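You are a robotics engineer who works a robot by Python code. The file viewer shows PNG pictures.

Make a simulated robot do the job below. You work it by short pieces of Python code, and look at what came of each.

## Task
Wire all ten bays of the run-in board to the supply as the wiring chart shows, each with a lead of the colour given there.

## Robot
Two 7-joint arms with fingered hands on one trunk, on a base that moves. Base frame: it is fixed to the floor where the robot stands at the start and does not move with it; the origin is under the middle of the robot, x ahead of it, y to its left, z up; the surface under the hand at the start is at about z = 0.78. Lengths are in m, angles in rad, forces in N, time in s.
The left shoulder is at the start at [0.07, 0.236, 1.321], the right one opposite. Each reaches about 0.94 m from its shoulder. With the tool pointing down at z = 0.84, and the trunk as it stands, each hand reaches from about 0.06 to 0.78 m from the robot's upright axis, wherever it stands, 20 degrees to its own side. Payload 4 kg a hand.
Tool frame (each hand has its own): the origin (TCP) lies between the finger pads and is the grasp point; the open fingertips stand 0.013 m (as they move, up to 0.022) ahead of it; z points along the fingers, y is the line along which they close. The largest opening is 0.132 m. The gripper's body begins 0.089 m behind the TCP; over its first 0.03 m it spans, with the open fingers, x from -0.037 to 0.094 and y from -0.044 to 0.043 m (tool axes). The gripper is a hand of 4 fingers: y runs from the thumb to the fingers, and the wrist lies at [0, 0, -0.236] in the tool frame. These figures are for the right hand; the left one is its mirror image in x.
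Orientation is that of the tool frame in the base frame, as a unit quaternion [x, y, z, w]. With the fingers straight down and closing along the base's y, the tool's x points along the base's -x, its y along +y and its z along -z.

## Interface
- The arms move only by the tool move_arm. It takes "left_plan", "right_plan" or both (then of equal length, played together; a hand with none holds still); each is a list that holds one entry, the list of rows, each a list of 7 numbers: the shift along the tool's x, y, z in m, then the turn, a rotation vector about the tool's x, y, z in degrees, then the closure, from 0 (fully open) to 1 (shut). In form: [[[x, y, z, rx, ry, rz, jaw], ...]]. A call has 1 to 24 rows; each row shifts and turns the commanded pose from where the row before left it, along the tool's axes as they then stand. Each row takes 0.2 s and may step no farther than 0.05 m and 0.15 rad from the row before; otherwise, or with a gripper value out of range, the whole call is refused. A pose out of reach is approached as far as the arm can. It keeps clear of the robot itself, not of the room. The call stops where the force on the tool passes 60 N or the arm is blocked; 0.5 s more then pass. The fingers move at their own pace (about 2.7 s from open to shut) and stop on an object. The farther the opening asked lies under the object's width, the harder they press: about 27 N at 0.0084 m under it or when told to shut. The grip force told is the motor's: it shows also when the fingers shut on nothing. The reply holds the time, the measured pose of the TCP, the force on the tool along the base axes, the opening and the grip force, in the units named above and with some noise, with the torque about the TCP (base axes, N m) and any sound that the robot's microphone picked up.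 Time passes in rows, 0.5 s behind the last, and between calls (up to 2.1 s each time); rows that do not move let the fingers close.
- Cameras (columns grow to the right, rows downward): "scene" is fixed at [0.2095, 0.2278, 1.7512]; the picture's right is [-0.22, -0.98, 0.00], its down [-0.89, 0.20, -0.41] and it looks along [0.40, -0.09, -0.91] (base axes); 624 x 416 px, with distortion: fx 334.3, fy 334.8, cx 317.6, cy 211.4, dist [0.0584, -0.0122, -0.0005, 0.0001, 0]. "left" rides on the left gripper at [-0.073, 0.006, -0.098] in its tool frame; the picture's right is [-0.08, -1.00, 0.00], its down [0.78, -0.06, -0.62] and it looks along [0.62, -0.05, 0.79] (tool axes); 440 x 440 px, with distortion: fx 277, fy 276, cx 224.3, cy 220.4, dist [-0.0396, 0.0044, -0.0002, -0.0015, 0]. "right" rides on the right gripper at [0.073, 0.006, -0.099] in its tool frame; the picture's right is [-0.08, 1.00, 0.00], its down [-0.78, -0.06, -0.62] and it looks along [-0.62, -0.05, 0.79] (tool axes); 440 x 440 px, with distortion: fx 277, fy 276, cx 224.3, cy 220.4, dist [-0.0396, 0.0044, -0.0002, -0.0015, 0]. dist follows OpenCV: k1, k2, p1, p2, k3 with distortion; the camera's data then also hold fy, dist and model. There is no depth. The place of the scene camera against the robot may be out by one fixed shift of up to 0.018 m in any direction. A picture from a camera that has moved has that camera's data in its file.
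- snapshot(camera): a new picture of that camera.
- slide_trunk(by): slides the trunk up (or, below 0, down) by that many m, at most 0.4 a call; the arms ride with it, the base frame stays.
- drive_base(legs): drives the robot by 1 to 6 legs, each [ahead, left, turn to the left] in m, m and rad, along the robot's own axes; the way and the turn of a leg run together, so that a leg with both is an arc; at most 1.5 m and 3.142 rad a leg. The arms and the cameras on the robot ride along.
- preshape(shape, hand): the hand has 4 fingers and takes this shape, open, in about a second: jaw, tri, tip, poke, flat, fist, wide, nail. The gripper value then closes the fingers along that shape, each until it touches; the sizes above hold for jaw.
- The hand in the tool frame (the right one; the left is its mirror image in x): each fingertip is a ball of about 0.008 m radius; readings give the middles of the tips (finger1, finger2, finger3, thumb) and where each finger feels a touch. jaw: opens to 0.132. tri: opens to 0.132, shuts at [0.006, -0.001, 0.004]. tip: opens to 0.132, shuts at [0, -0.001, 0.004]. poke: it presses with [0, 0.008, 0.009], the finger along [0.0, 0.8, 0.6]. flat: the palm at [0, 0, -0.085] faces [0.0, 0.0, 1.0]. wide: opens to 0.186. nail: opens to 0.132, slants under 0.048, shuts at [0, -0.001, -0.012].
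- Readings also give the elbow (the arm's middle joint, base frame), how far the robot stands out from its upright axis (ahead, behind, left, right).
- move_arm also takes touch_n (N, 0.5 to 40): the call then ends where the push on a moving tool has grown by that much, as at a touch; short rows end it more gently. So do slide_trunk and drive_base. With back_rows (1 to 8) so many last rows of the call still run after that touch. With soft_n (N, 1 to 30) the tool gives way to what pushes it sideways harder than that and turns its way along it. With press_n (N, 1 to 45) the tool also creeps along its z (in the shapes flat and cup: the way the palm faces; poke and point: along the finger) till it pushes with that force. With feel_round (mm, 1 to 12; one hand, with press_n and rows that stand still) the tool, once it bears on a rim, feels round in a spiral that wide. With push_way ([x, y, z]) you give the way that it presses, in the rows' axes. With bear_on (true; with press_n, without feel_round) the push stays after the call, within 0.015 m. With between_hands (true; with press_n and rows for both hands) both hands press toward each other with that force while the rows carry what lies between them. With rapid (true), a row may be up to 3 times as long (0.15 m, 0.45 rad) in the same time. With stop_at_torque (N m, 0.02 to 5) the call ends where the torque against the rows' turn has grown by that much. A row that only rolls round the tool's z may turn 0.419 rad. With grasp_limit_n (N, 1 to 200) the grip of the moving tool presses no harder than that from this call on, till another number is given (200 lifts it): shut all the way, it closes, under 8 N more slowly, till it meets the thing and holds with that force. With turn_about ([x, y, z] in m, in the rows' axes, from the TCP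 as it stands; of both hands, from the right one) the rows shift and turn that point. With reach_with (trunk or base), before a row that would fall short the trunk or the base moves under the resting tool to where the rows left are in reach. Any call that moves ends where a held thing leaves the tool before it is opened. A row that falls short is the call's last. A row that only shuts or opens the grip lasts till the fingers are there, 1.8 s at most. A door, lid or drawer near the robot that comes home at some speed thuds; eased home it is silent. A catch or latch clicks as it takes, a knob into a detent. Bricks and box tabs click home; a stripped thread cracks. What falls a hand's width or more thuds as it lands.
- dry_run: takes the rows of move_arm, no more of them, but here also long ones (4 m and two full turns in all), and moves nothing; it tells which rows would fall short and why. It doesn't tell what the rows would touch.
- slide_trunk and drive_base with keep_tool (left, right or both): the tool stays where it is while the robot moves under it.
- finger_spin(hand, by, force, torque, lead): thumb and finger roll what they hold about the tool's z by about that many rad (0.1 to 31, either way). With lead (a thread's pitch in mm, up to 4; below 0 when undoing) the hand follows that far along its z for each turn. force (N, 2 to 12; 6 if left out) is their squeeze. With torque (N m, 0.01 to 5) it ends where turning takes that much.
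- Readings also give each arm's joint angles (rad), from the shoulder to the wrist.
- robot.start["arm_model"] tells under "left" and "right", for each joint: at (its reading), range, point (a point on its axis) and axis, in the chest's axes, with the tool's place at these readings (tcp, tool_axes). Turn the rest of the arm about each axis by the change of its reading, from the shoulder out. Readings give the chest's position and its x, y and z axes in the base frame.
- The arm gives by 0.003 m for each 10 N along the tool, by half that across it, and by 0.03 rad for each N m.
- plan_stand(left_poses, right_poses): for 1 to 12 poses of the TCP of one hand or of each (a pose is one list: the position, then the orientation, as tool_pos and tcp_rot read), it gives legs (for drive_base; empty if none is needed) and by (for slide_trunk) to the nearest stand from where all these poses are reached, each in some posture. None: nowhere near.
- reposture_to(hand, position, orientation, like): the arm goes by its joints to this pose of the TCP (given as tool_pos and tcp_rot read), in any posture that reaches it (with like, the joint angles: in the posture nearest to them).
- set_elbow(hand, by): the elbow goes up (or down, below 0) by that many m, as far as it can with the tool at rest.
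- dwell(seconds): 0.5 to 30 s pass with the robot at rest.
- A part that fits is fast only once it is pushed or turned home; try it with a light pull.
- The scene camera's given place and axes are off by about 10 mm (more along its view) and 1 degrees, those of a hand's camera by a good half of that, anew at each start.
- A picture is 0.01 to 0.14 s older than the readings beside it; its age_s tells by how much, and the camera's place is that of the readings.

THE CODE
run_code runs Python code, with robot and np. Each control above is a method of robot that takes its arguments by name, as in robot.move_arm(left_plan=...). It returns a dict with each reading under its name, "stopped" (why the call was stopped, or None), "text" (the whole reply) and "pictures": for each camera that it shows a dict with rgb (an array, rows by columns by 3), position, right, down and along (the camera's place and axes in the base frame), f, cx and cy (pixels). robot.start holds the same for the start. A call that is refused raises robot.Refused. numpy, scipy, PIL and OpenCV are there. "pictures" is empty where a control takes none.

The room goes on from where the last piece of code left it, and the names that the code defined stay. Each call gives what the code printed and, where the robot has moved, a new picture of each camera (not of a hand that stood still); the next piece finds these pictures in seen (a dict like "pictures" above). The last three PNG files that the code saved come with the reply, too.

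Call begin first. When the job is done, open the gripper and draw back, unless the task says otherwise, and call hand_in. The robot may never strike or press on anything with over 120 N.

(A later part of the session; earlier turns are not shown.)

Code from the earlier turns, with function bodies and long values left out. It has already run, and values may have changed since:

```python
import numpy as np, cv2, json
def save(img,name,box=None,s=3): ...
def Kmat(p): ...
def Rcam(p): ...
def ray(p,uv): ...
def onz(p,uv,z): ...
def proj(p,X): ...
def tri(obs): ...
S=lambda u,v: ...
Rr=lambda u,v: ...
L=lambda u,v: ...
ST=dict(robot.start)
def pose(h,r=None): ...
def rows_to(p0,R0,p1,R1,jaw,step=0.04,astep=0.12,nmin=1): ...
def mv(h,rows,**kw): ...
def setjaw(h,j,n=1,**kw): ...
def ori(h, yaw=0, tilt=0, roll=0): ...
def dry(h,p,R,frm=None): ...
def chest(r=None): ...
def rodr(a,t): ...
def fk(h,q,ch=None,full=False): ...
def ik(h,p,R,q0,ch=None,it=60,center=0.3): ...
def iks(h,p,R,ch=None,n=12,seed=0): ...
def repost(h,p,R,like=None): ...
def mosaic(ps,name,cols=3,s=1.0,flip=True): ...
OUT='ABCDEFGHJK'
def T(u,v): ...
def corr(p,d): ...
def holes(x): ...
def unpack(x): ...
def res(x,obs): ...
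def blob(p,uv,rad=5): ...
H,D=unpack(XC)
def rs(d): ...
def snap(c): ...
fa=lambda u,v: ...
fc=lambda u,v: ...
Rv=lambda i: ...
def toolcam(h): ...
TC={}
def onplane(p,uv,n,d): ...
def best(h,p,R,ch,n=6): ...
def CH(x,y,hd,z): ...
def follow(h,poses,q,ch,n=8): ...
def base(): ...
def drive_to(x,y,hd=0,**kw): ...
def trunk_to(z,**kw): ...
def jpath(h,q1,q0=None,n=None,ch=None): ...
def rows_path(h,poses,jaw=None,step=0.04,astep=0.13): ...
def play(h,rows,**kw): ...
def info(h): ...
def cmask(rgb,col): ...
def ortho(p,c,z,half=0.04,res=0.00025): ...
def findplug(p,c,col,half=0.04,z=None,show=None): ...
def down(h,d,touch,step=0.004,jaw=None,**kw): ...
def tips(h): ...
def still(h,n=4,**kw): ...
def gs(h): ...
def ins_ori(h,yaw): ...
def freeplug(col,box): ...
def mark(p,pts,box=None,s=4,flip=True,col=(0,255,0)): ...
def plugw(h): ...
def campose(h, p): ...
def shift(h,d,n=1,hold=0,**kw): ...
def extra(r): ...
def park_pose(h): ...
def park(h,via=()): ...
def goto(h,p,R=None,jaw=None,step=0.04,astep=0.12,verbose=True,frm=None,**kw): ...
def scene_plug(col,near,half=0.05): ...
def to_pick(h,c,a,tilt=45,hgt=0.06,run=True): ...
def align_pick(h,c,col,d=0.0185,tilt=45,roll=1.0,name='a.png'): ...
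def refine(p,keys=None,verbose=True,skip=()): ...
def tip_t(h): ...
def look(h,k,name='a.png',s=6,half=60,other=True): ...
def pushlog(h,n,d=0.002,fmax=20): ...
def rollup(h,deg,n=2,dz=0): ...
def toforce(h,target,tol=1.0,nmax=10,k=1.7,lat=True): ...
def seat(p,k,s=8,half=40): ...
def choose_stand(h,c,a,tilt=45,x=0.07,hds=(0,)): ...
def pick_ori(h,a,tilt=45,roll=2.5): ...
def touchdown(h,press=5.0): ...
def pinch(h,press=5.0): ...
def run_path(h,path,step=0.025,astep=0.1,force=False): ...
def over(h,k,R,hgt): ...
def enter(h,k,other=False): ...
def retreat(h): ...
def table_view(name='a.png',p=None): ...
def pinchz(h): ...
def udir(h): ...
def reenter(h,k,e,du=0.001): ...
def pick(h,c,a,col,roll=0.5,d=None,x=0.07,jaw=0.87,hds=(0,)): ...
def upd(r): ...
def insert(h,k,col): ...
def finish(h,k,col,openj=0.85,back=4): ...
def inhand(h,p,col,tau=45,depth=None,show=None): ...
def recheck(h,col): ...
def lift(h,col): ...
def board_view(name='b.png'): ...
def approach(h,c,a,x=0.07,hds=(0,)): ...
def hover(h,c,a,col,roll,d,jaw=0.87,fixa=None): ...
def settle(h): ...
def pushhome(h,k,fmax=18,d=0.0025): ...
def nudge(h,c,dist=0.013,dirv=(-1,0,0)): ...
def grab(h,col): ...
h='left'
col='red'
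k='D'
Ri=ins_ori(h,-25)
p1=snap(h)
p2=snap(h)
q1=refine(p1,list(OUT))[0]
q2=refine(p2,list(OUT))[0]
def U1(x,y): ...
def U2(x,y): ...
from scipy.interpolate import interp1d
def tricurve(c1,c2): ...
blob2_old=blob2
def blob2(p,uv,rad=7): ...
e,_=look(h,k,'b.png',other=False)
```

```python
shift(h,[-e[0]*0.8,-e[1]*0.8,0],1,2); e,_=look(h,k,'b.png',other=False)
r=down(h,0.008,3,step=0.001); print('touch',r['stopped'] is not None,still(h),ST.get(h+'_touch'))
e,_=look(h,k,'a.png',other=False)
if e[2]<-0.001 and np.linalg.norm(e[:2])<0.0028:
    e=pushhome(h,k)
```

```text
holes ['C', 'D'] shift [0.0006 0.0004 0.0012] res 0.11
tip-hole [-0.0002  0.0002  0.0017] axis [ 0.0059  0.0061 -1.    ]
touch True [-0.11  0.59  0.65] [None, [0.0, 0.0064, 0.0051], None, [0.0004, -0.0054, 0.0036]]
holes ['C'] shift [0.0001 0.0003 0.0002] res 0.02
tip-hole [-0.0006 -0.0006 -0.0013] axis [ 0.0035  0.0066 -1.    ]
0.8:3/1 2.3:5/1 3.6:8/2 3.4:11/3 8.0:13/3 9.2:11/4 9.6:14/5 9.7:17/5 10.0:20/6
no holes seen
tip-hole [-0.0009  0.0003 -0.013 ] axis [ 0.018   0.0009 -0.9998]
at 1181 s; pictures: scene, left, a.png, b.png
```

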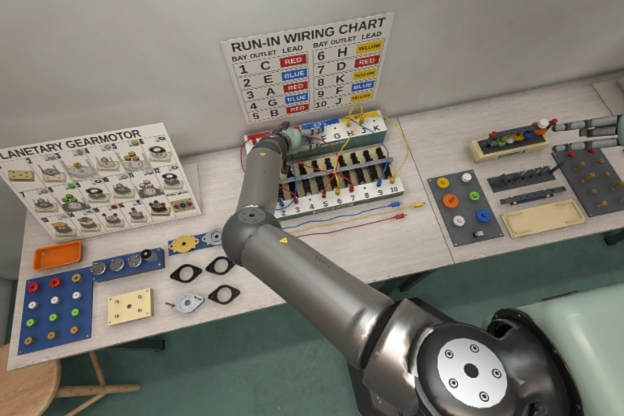

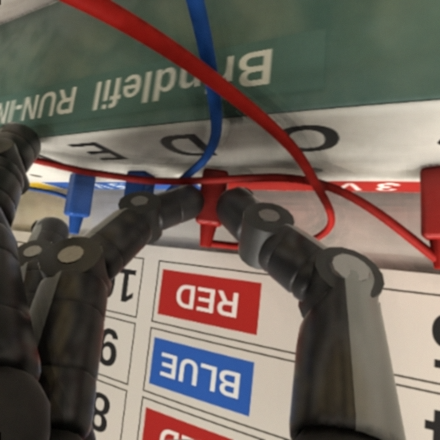

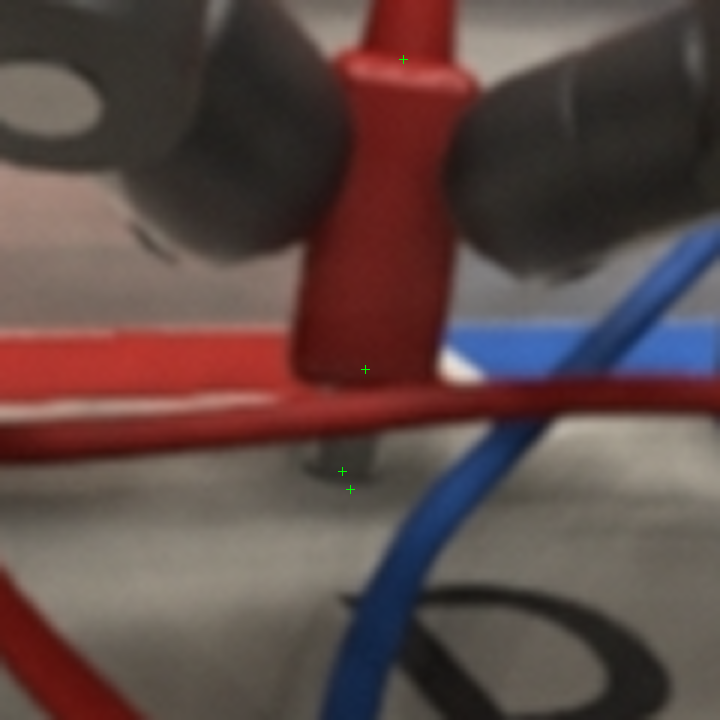

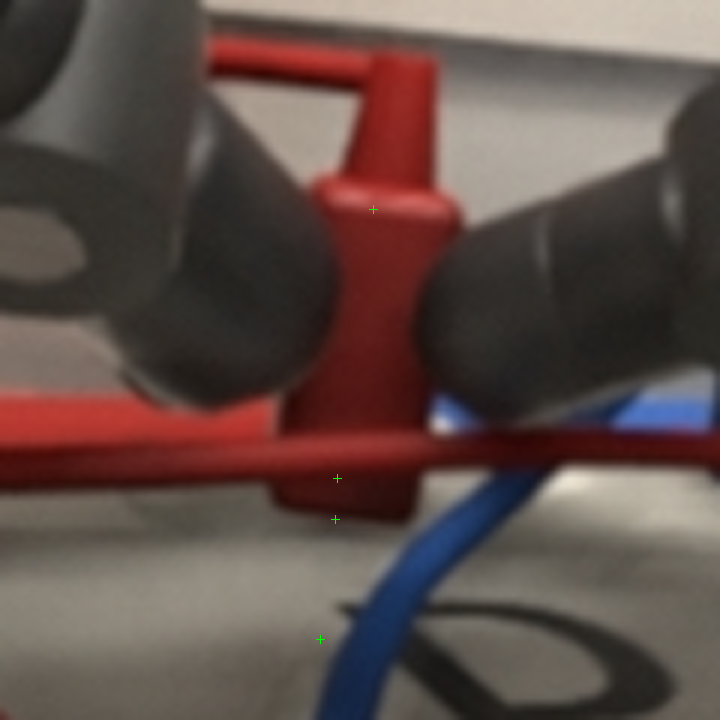

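```python
print(finish(h,k,col))
```

```text
toforce 0.5 [(0.8725, np.float64(15.0)), (0.8729, np.float64(7.8)), (0.8734, np.float64(4.3)), (0.875, np.float64(1.4))] [-0.34  0.29  1.36]
toforce -3 [(0.8754, np.float64(-1.5)), (0.8753, np.float64(-2.2))] [-0.68 -0.6  -2.22]
reseat [-0.64, 1.87, 10.22]
toforce 2.5 [(0.873, np.float64(5.9)), (0.8731, np.float64(3.8))] [ 1.2  -0.25  3.85]
open 0.0208 [0.56, -0.22, 1.18] HELD
None [-0.2, -0.5, -0.5]
True
at 1197 s; pictures: scene, left, c.png
```

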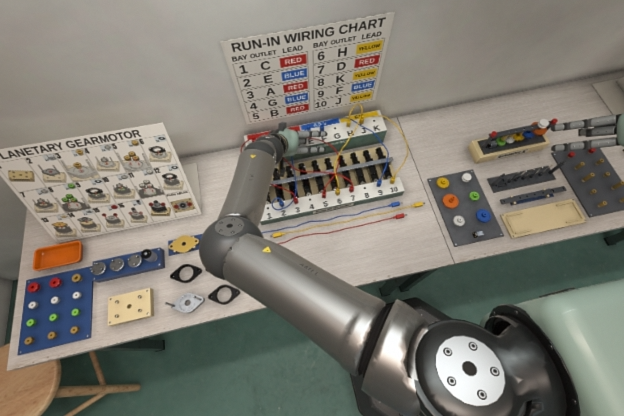

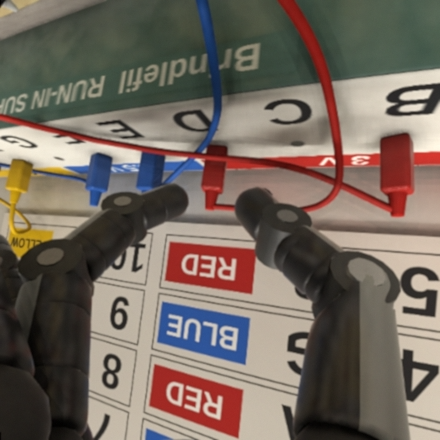

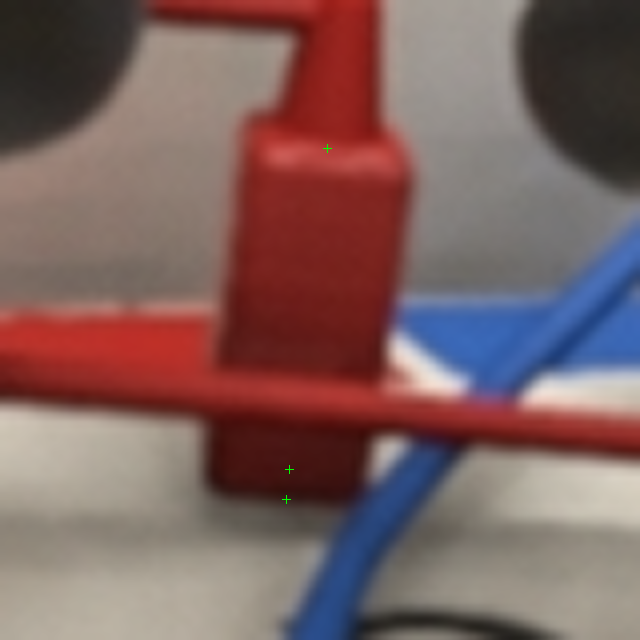

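```python
retreat(h); drive_to(0.06,0.12); PL=table_view(); board_view()
```

```text
left [0.5396, 0.2137, 1.0781] q [1.613, 1.532, -1.56, 2.452, -1.206, -0.438, 0.838] el [0.1874, 0.4389, 1.3368] F [0.2, 0.4, 0.7] w 0.0207 grip 0.0
base [0.0632, 0.1242, 0.001] None
0 red [ 0.534 -0.095] [ 0.04 -1.  ]
1 yellow [ 0.558 -0.164] [ 0.05 -1.  ]
2 blue [ 0.576 -0.094] [ 0.02 -1.  ]
3 red [0.532 0.353] [0.06 1.  ]
4 yellow [0.557 0.284] [-0.  1.]
5 blue [0.574 0.354] [0.02 1.  ]
at 1202 s; pictures: scene, right, left, a.png, b.png
```

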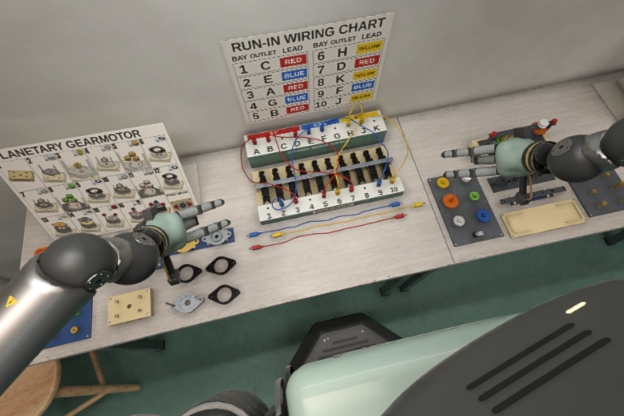

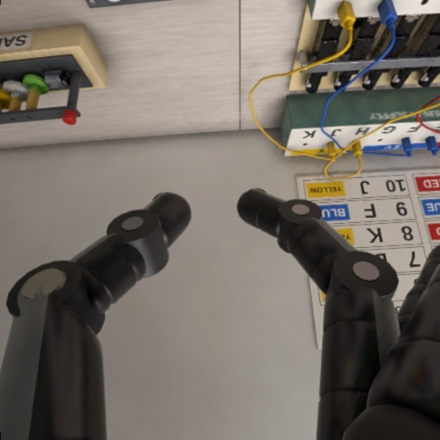

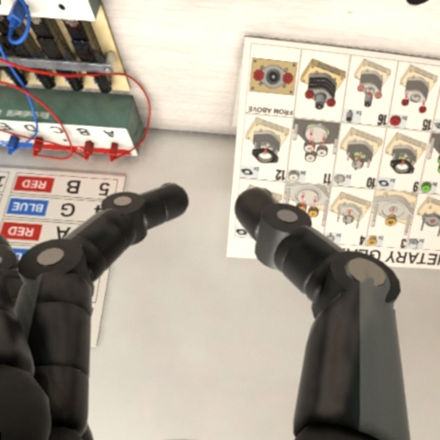

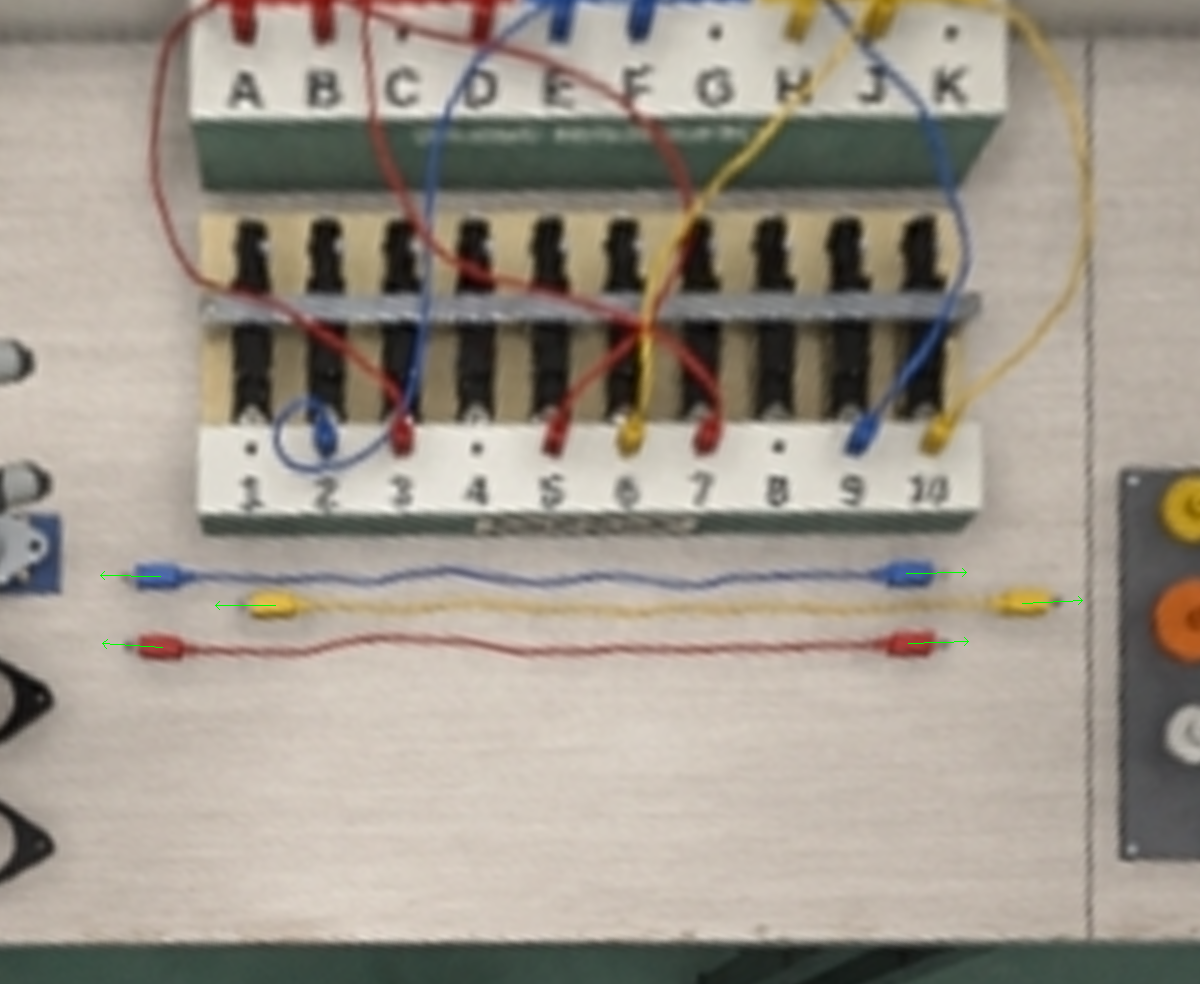

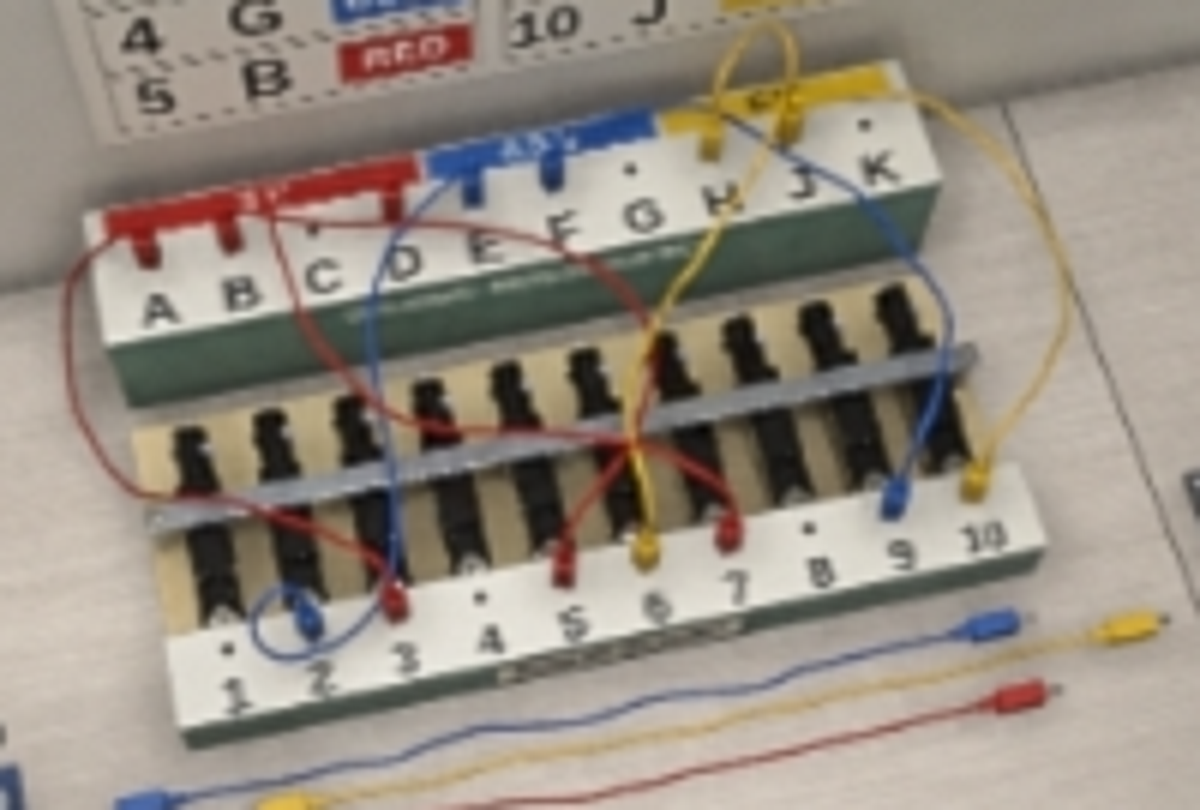

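```python
h='left'; col='red'
c,a=PL[3][1],PL[3][2]
if approach(h,c,a):
    c,a=hover(h,c,a,col,2.0,0.0195); z=settle(h); print(z)
    if z<0.793: grab(h,col)
```

```text
[(np.float64(0.13), np.float64(-0.147), 0, np.float64(1.67)), (np.float64(0.23), np.float64(-0.197), 0, np.float64(1.6)), (np.float64(0.36), np.float64(-0.247), 0, np.float64(1.51)), (np.float64(0.37), np.float64(-0.297), 0, np.float64(1.38)), (np.float64(0.37), np.float64(-0.347), 0, np.float64(1.24)), (np.float64(0.49), np.float64(-0.397), 0, np.float64(1.11))]
base [0.0643, -0.3957, -0.011] None
[ 0.53  1.09 -0.81  1.12 -0.92 -1.03 -1.97] 0.0 0.54
every row is in reach
[[0.58, -0.01, 1.08], [0.62, 0.04, 1.06], [0.65, 0.08, 1.04], [0.66, 0.13, 1.02], [0.66, 0.19, 0.98], [0.64, 0.24, 0.94], [0.6, 0.29, 0.89], [0.53, 0.34, 0.84]]
left [0.5311, 0.3378, 0.8429] q [1.272, 1.079, -2.026, 1.126, -0.979, -0.618, -1.421] el [0.3163, 0.1302, 1.2655] F [-0.7, 0.6, 0.3] w 0.0235 grip 0.1
plug [0.5316 0.3585 0.788 ] [0.0325 0.9995 0.    ] 0.0115
plug [0.5312 0.3569 0.788 ] [0.0415 0.9991 0.    ] 0.0116
plug [0.5312 0.3581 0.788 ] [0.043  0.9991 0.    ] 0.0117 rest [0.0012 0.0005 0.    ]
touch True tips z [0.8213 0.7916 0.7897 0.791 ] touch [None, None, None, [0.0052, -0.0192, 0.0141]]
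pinch z 0.7918 [0.61, 0.38, 5.17] [0.01, -0.08, 0.0] [0.8207 0.7915 0.7889 0.7914]
0.7918
1223.6 [-0.0234  0.0893 -0.0016  0.      0.0117  0.0044  0.0228  0.0958 -0.0059 -0.0006 -0.0141  0.0045] 3.5 0.007 [None, [-0.0003, 0.0063, 0.0054], [0.0283, 0.0955, -0.0009], [0.0029, -0.0105, 0.0097]]
z 0.7919 [0.37, 0.0, 5.02] [0.03, 0.06, -0.02]
1227.0 [-0.0231  0.0774  0.0043 -0.0004  0.0111  0.005   0.0226  0.0855  0.0012  0.0007 -0.0129  0.0038] 11.8 0.0059 [None, [-0.0002, 0.0063, 0.0052], None, [-0.0002, -0.0061, 0.0037]]
inhand front 0.0174 lat 0.0006 slope -0.038 width 0.0112
at 1227 s; pictures: scene, right, left, a.png, b.png
```

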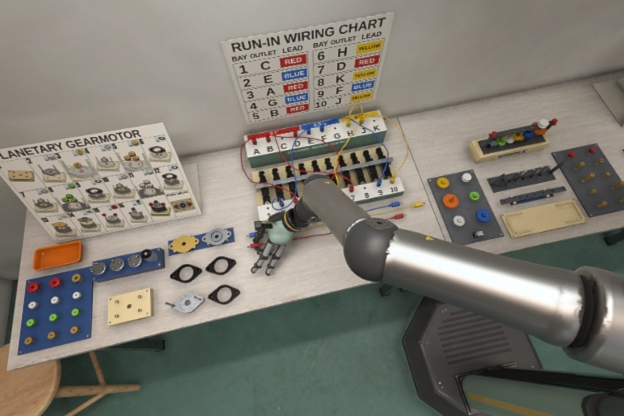

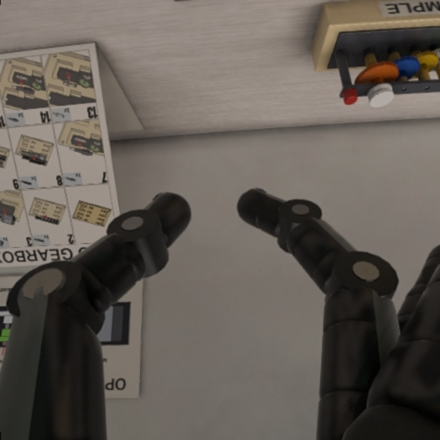

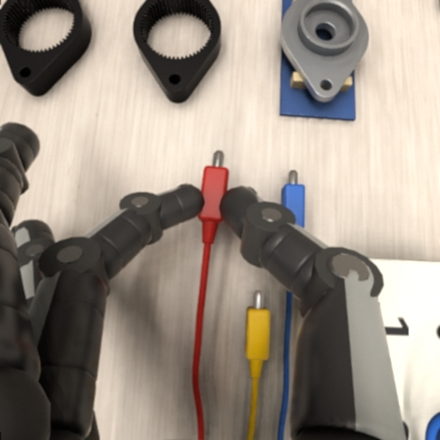

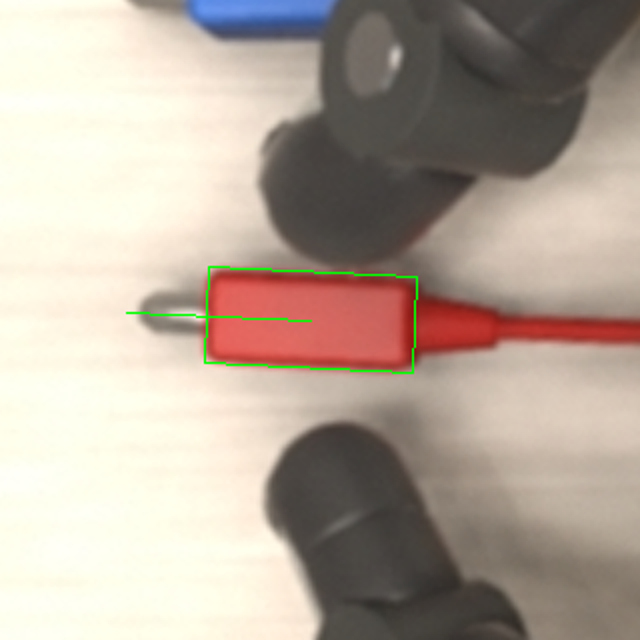

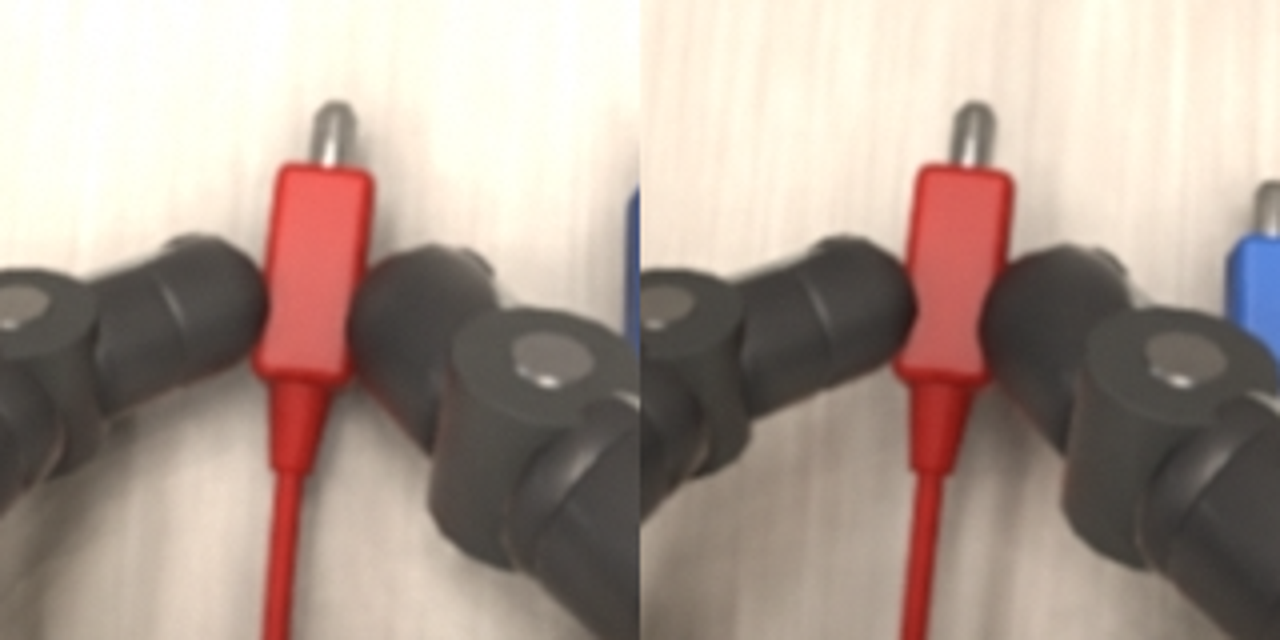

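```python
k='1'; Ri=ins_ori(h,-25); p,R=pose(h); print(p,H[k])
path=[(np.array([0.51,0.35,0.90]),R),(np.array([0.47,0.345,0.97]),R),(np.array([0.51,0.32,1.0]),ori(h,-75,15)),(np.array([0.57,0.30,1.02]),ori(h,-50,-20))]
ok=run_path(h,path); print(ok)
if ok:
    drive_to(0.065,-0.2,keep_tool=h)
    ok=run_path(h,[(np.array([0.61,0.298,0.98]),Ri),(over(h,k,Ri,0.06),Ri),(over(h,k,Ri,0.03),Ri)]); print(ok)
    recheck(h,col); look(h,k,other=False)
```

```text
[0.5302 0.348  0.8226] [0.6374 0.2981 0.8162]
left [0.5703, 0.2994, 1.0209] q [1.745, 1.082, -2.257, 0.485, -1.306, 0.846, -1.393] el [0.3256, 0.1328, 1.3441] F [0.0, 0.6, -0.4] w 0.0057 grip 12.4
True
base [0.0645, -0.2045, -0.002] None
left [0.6279, 0.3011, 0.8777] q [1.138, 1.395, -1.869, 1.461, -0.094, 0.272, -0.234] el [0.2143, 0.3694, 1.2897] F [-0.4, 0.3, 0.3] w 0.006 grip 12.1
True
inhand front 0.0178 lat 0.0006 slope -0.024 width 0.0114
holes ['1', '4'] shift [ 0.0011 -0.0009 -0.0003] res 0.22
tip-hole [-0.0016 -0.0003  0.0297] axis [-0.0061 -0.0091 -0.9999]
at 1241 s; pictures: scene, right, left, a.png
```

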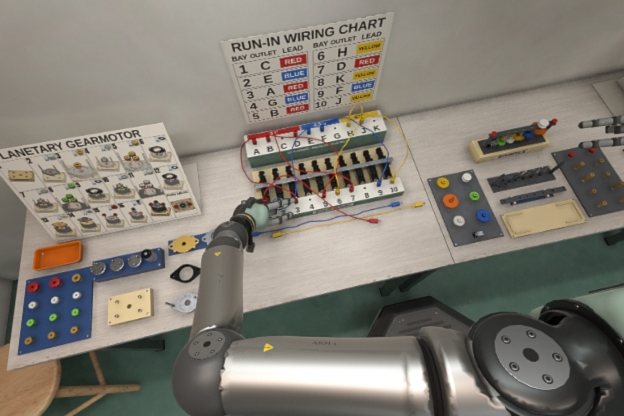

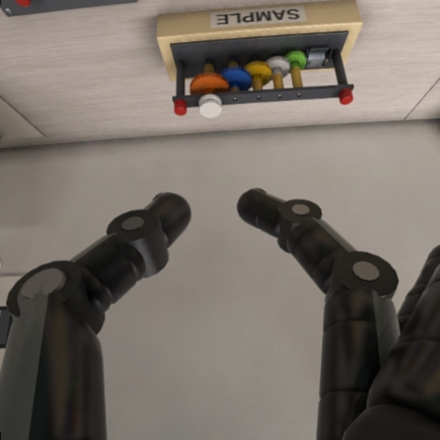

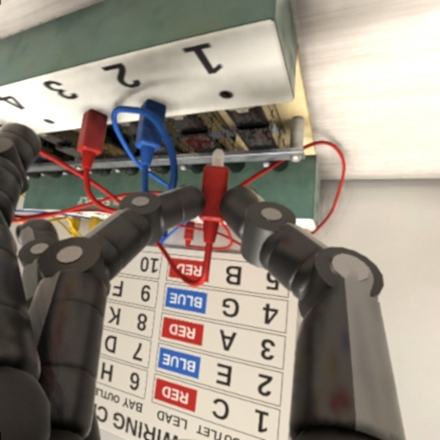

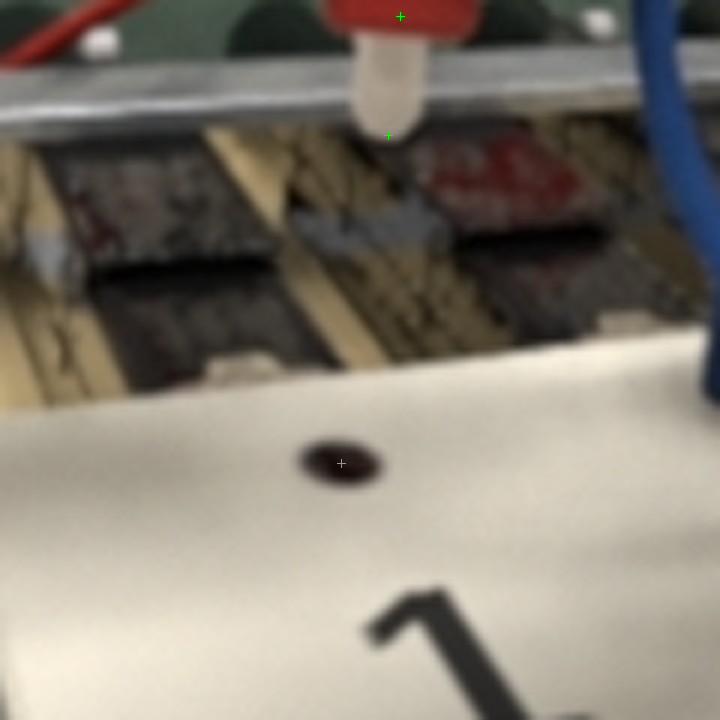

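```python
r=insert(h,k,col); print(r)
if r: print(finish(h,k,col))
```

```text
holes ['1', '4'] shift [ 0.0011 -0.0009 -0.0003] res 0.22
tip-hole [-0.0015 -0.0003  0.0297] axis [-0.0062 -0.0091 -0.9999]
holes ['1'] shift [ 0.0004 -0.0003  0.001 ] res 0.08
tip-hole [-0.0008  0.0002  0.0103] axis [-0.004  -0.0127 -0.9999]
holes ['1'] shift [-0.0002 -0.0007  0.0004] res 0.06
tip-hole [ 0.0004 -0.0003  0.0023] axis [-0.0062 -0.0117 -0.9999]
touch True [-0.69  0.35  0.92] [None, [-0.0006, 0.0063, 0.0053], None, [0.0007, -0.0061, 0.0037]]
no holes seen
tip-hole [-0.0002  0.0003 -0.002 ] axis [-0.0079 -0.0116 -0.9999]
0.7:3/1 2.0:6/1 2.2:10/2 4.3:13/3 5.7:16/4 9.6:14/4 10.0:15/5 10.1:19/7
no holes seen
tip-hole [ 0.0012  0.0011 -0.0114] axis [ 0.0058 -0.0154 -0.9999]
True
toforce 0.5 [(0.8366, np.float64(12.7)), (0.8379, np.float64(3.6)), (0.8383, np.float64(1.0))] [-1.51  1.4   1.04]
toforce -3 [(0.8371, np.float64(-1.8)), (0.8372, np.float64(-1.9)), (0.8372, np.float64(-2.1))] [-1.83  0.83 -2.07]
reseat [-4.4, 1.71, 11.13]
toforce 2.5 [(0.8379, np.float64(5.0)), (0.838, np.float64(2.8))] [-1.67  1.38  2.8 ]
open 0.0205 [-0.54, 0.55, 1.06] HELD
None [1.2, -0.6, 0.3]
True
at 1270 s; pictures: scene, left, a.png, b.png, c.png
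```

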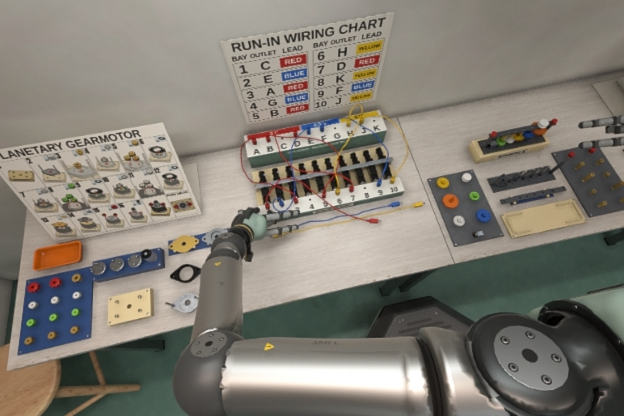

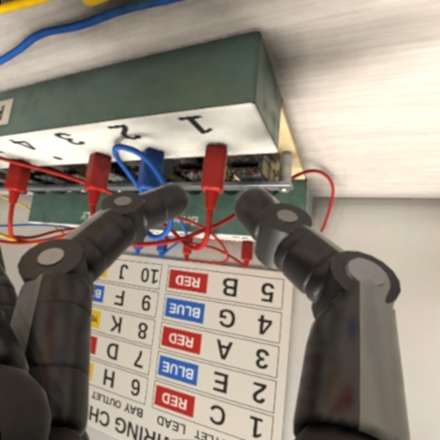

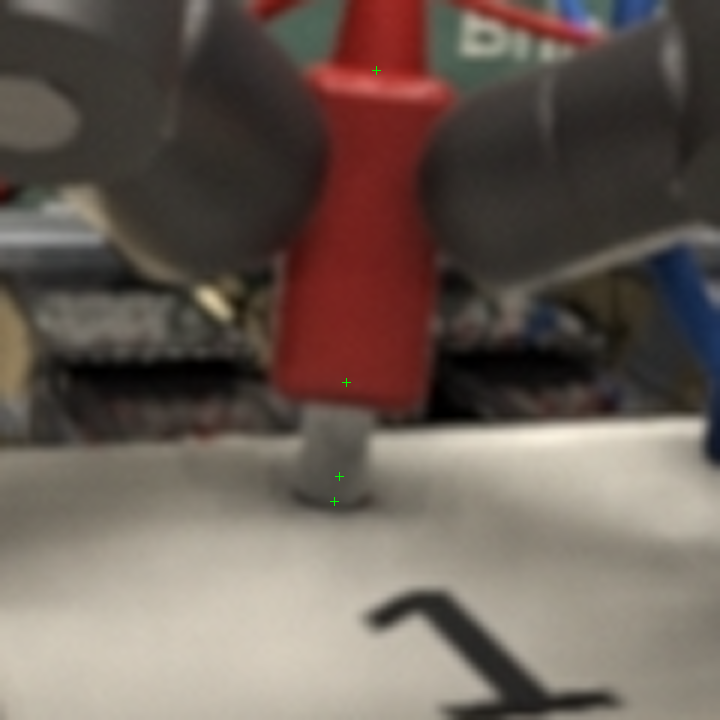

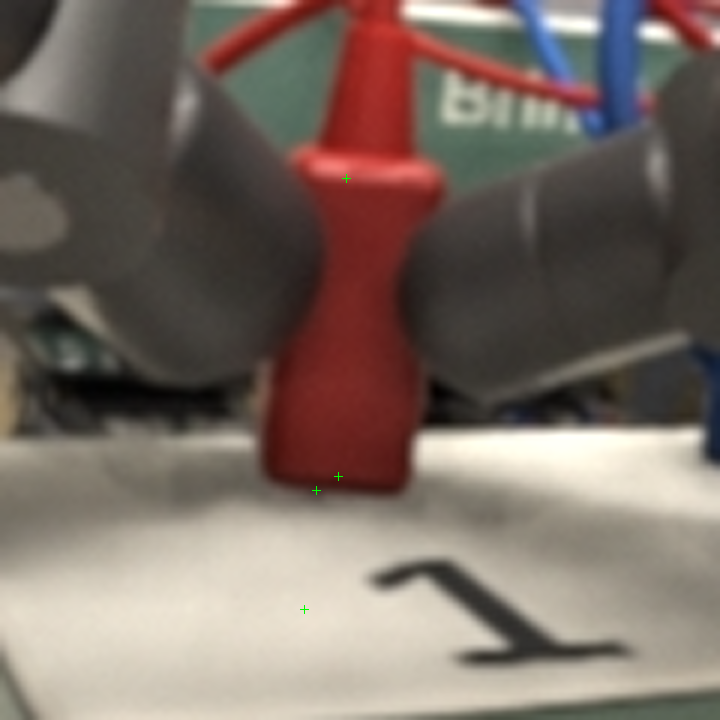

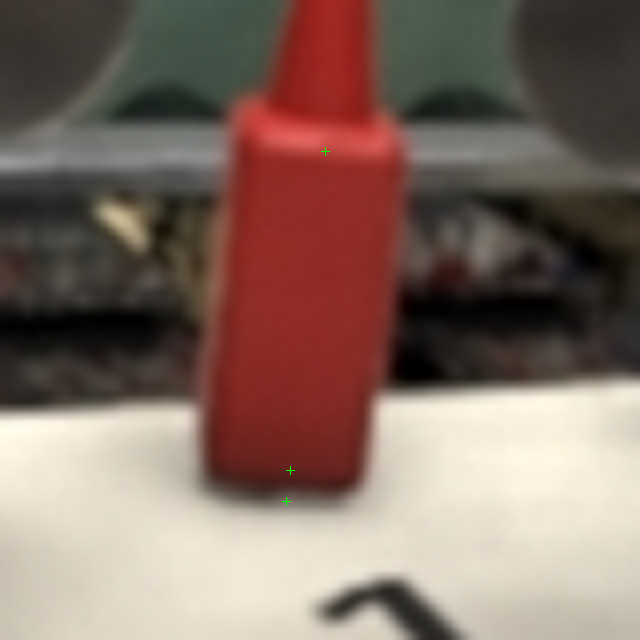

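```python
retreat(h); drive_to(0.06,0.12); PL=table_view(); board_view()
```

```text
left [0.5353, 0.1537, 1.0768] q [1.429, 1.531, -1.375, 2.44, -1.215, -0.436, 0.824] el [0.1811, 0.376, 1.3315] F [0.8, -1.0, 0.9] w 0.0206 grip 0.1
base [0.0617, 0.1159, 0.004] None
0 red [ 0.537 -0.012] [-0.25 -0.97]
1 yellow [ 0.558 -0.164] [ 0.06 -1.  ]
2 blue [ 0.576 -0.094] [ 0.03 -1.  ]
3 yellow [0.557 0.284] [-0.01  1.  ]
4 blue [0.574 0.354] [0.03 1.  ]
at 1275 s; pictures: scene, right, left, a.png, b.png
```

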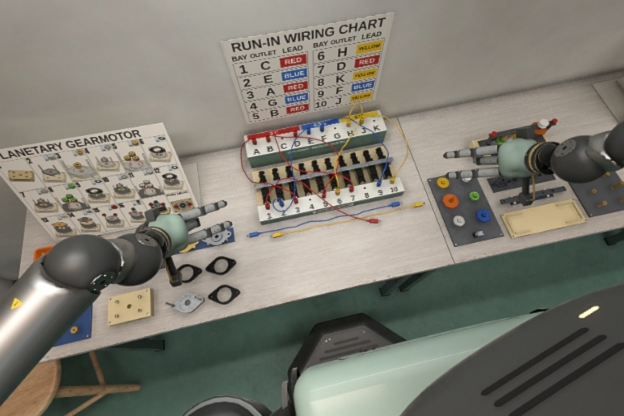

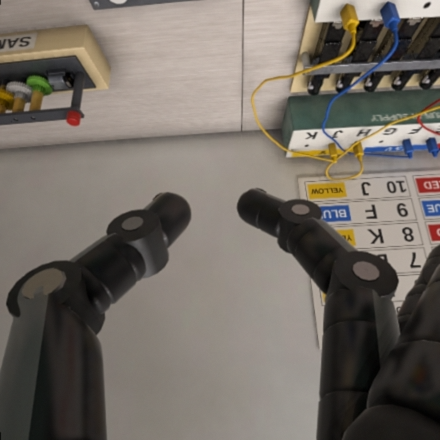

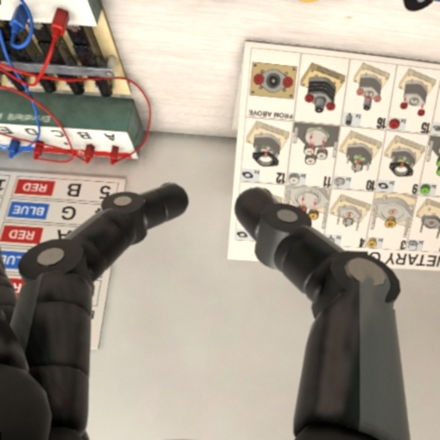

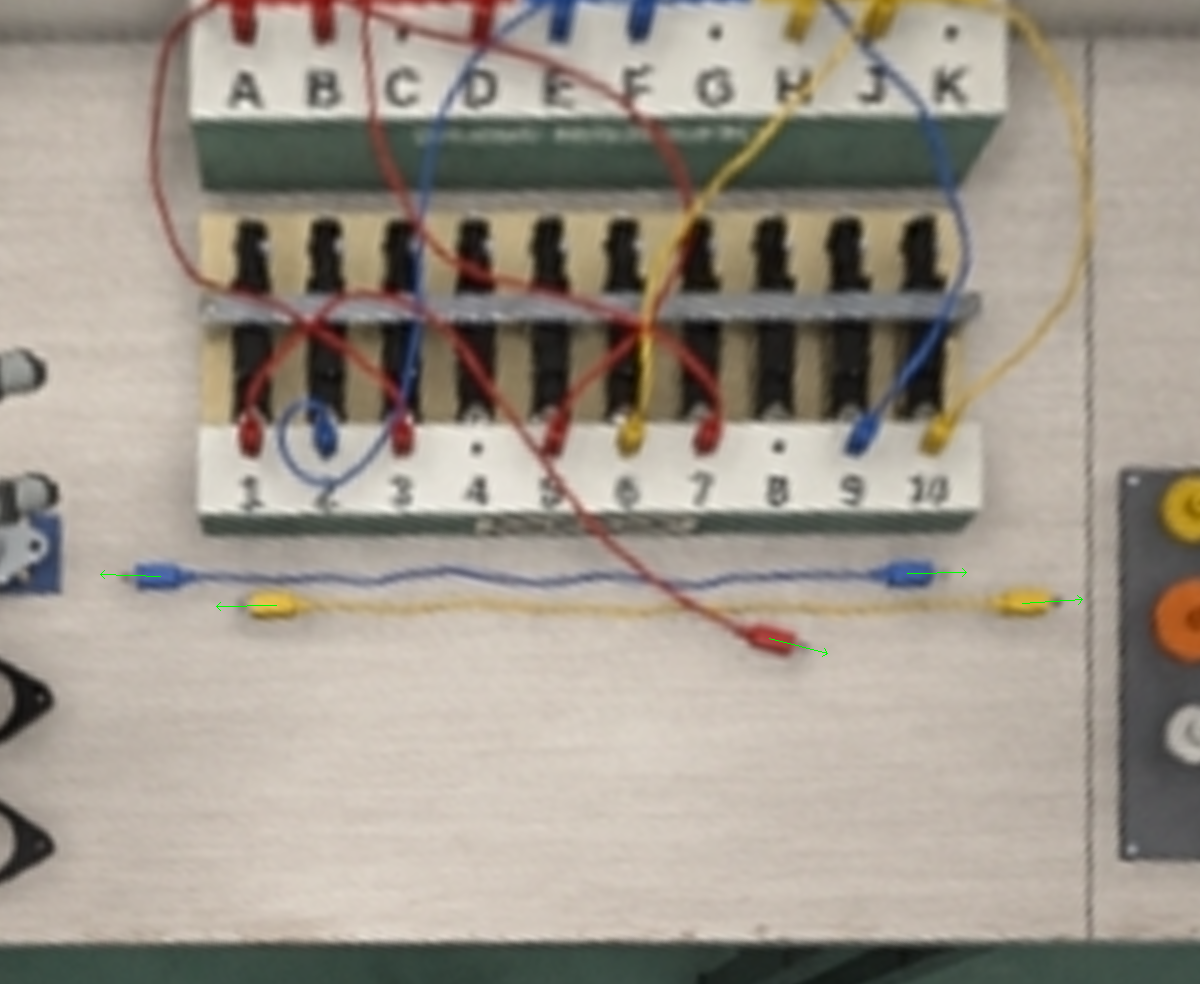

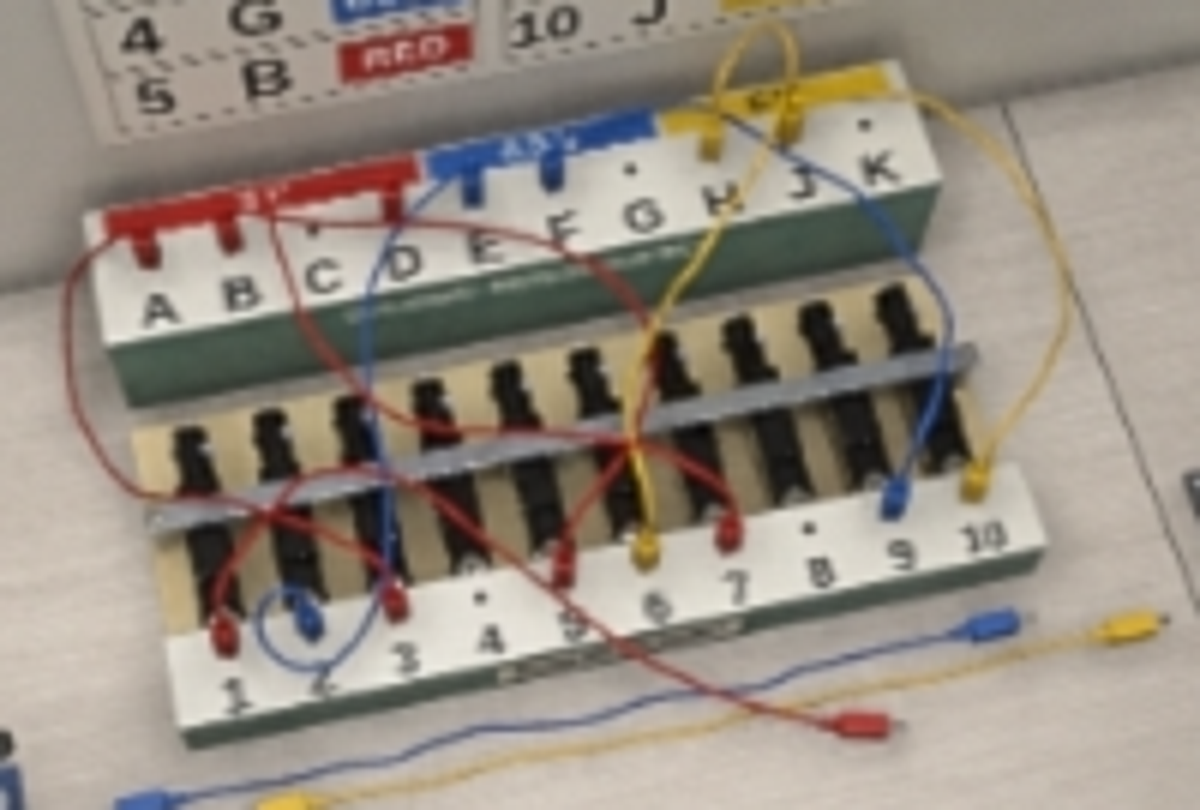

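```python
h='right'; col='red'
for uv in [(357,267),(283,213),(250,205)]:
    o,d=ray(TC['left'],np.array(uv,float))
    for xx in (-0.012,0): print(uv,xx,o+d*(xx-o[0])/d[0])
c,a=PL[0][1],PL[0][2]
if approach(h,c,a):
    c,a=hover(h,c,a,col,2.0,0.0185); z=settle(h); print(z)
    if z<0.793: grab(h,col)
```

```text
(357, 267) -0.012 [-0.012  -0.0451 -0.0412]
(357, 267) 0 [ 0.     -0.0544 -0.0294]
(283, 213) -0.012 [-0.012  -0.0264 -0.0158]
(283, 213) 0 [ 0.     -0.0319  0.0013]
(250, 205) -0.012 [-0.012  -0.0144 -0.0122]
(250, 205) 0 [ 0.     -0.0173  0.0056]
[(np.float64(-0.02), np.float64(0.488), 0, np.float64(1.49)), (np.float64(0.06), np.float64(0.538), 0, np.float64(1.41)), (np.float64(0.16), np.float64(0.588), 0, np.float64(1.3)), (np.float64(0.29), np.float64(0.638), 0, np.float64(1.15)), (np.float64(0.37), np.float64(0.688), 0, np.float64(0.95)), (np.float64(0.41), np.float64(0.738), 0, np.float64(0.73))]
base [0.0774, 0.6882, -0.016] None
[ 0.59  0.8  -0.46  0.9  -1.12 -1.42 -1.86] 0.0 0.35
every row is in reach
[[0.6, 0.28, 1.1], [0.66, 0.23, 1.1], [0.7, 0.18, 1.1], [0.71, 0.13, 1.08], [0.71, 0.08, 1.04], [0.68, 0.04, 0.98], [0.62, 0.01, 0.91], [0.54, 0.0, 0.84]]
right [0.5424, 0.0022, 0.8411] q [1.147, 0.831, -1.709, 0.803, -1.323, -0.644, -1.203] el [0.3677, 0.2121, 1.219] F [-0.5, 0.3, 1.1] w 0.0227 grip 0.1
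plug [ 0.5354 -0.0126  0.788 ] [-0.2681 -0.9634  0.    ] 0.0115
plug [ 0.5345 -0.0132  0.788 ] [-0.2585 -0.966   0.    ] 0.0116
plug [ 0.5355 -0.0133  0.788 ] [-0.2616 -0.9652  0.    ] 0.0117 rest [0.0004 0.0006 0.    ]
touch True tips z [0.8241 0.7927 0.7914 0.7925] touch None
pinch z 0.7928 [-0.47, -0.17, 5.55] [-0.04, -0.15, 0.0] [0.8237 0.7927 0.791  0.7929]
0.7928
1295.5 [ 0.0235  0.088  -0.0026 -0.0005  0.0118  0.0052 -0.0226  0.094  -0.0046  0.0001 -0.0139  0.0043] 3.5 0.007 [None, [0.0005, 0.0057, 0.0041], [-0.0286, 0.0925, -0.0001], [0.0004, -0.0071, 0.0041]]
z 0.7932 [1.01, -0.33, 6.5] [0.05, 0.11, 0.0]
1298.8 [ 0.0234  0.0778  0.0044  0.0002  0.0104  0.0053 -0.0222  0.0782  0.0042 -0.0003 -0.012   0.0027] 27.3 0.0066 [None, [0.0002, 0.006, 0.0049], None, [0.0005, -0.0056, 0.0024]]
inhand front 0.0190 lat 0.0002 slope -0.034 width 0.0114
at 1299 s; pictures: scene, right, left, a.png, b.png
```

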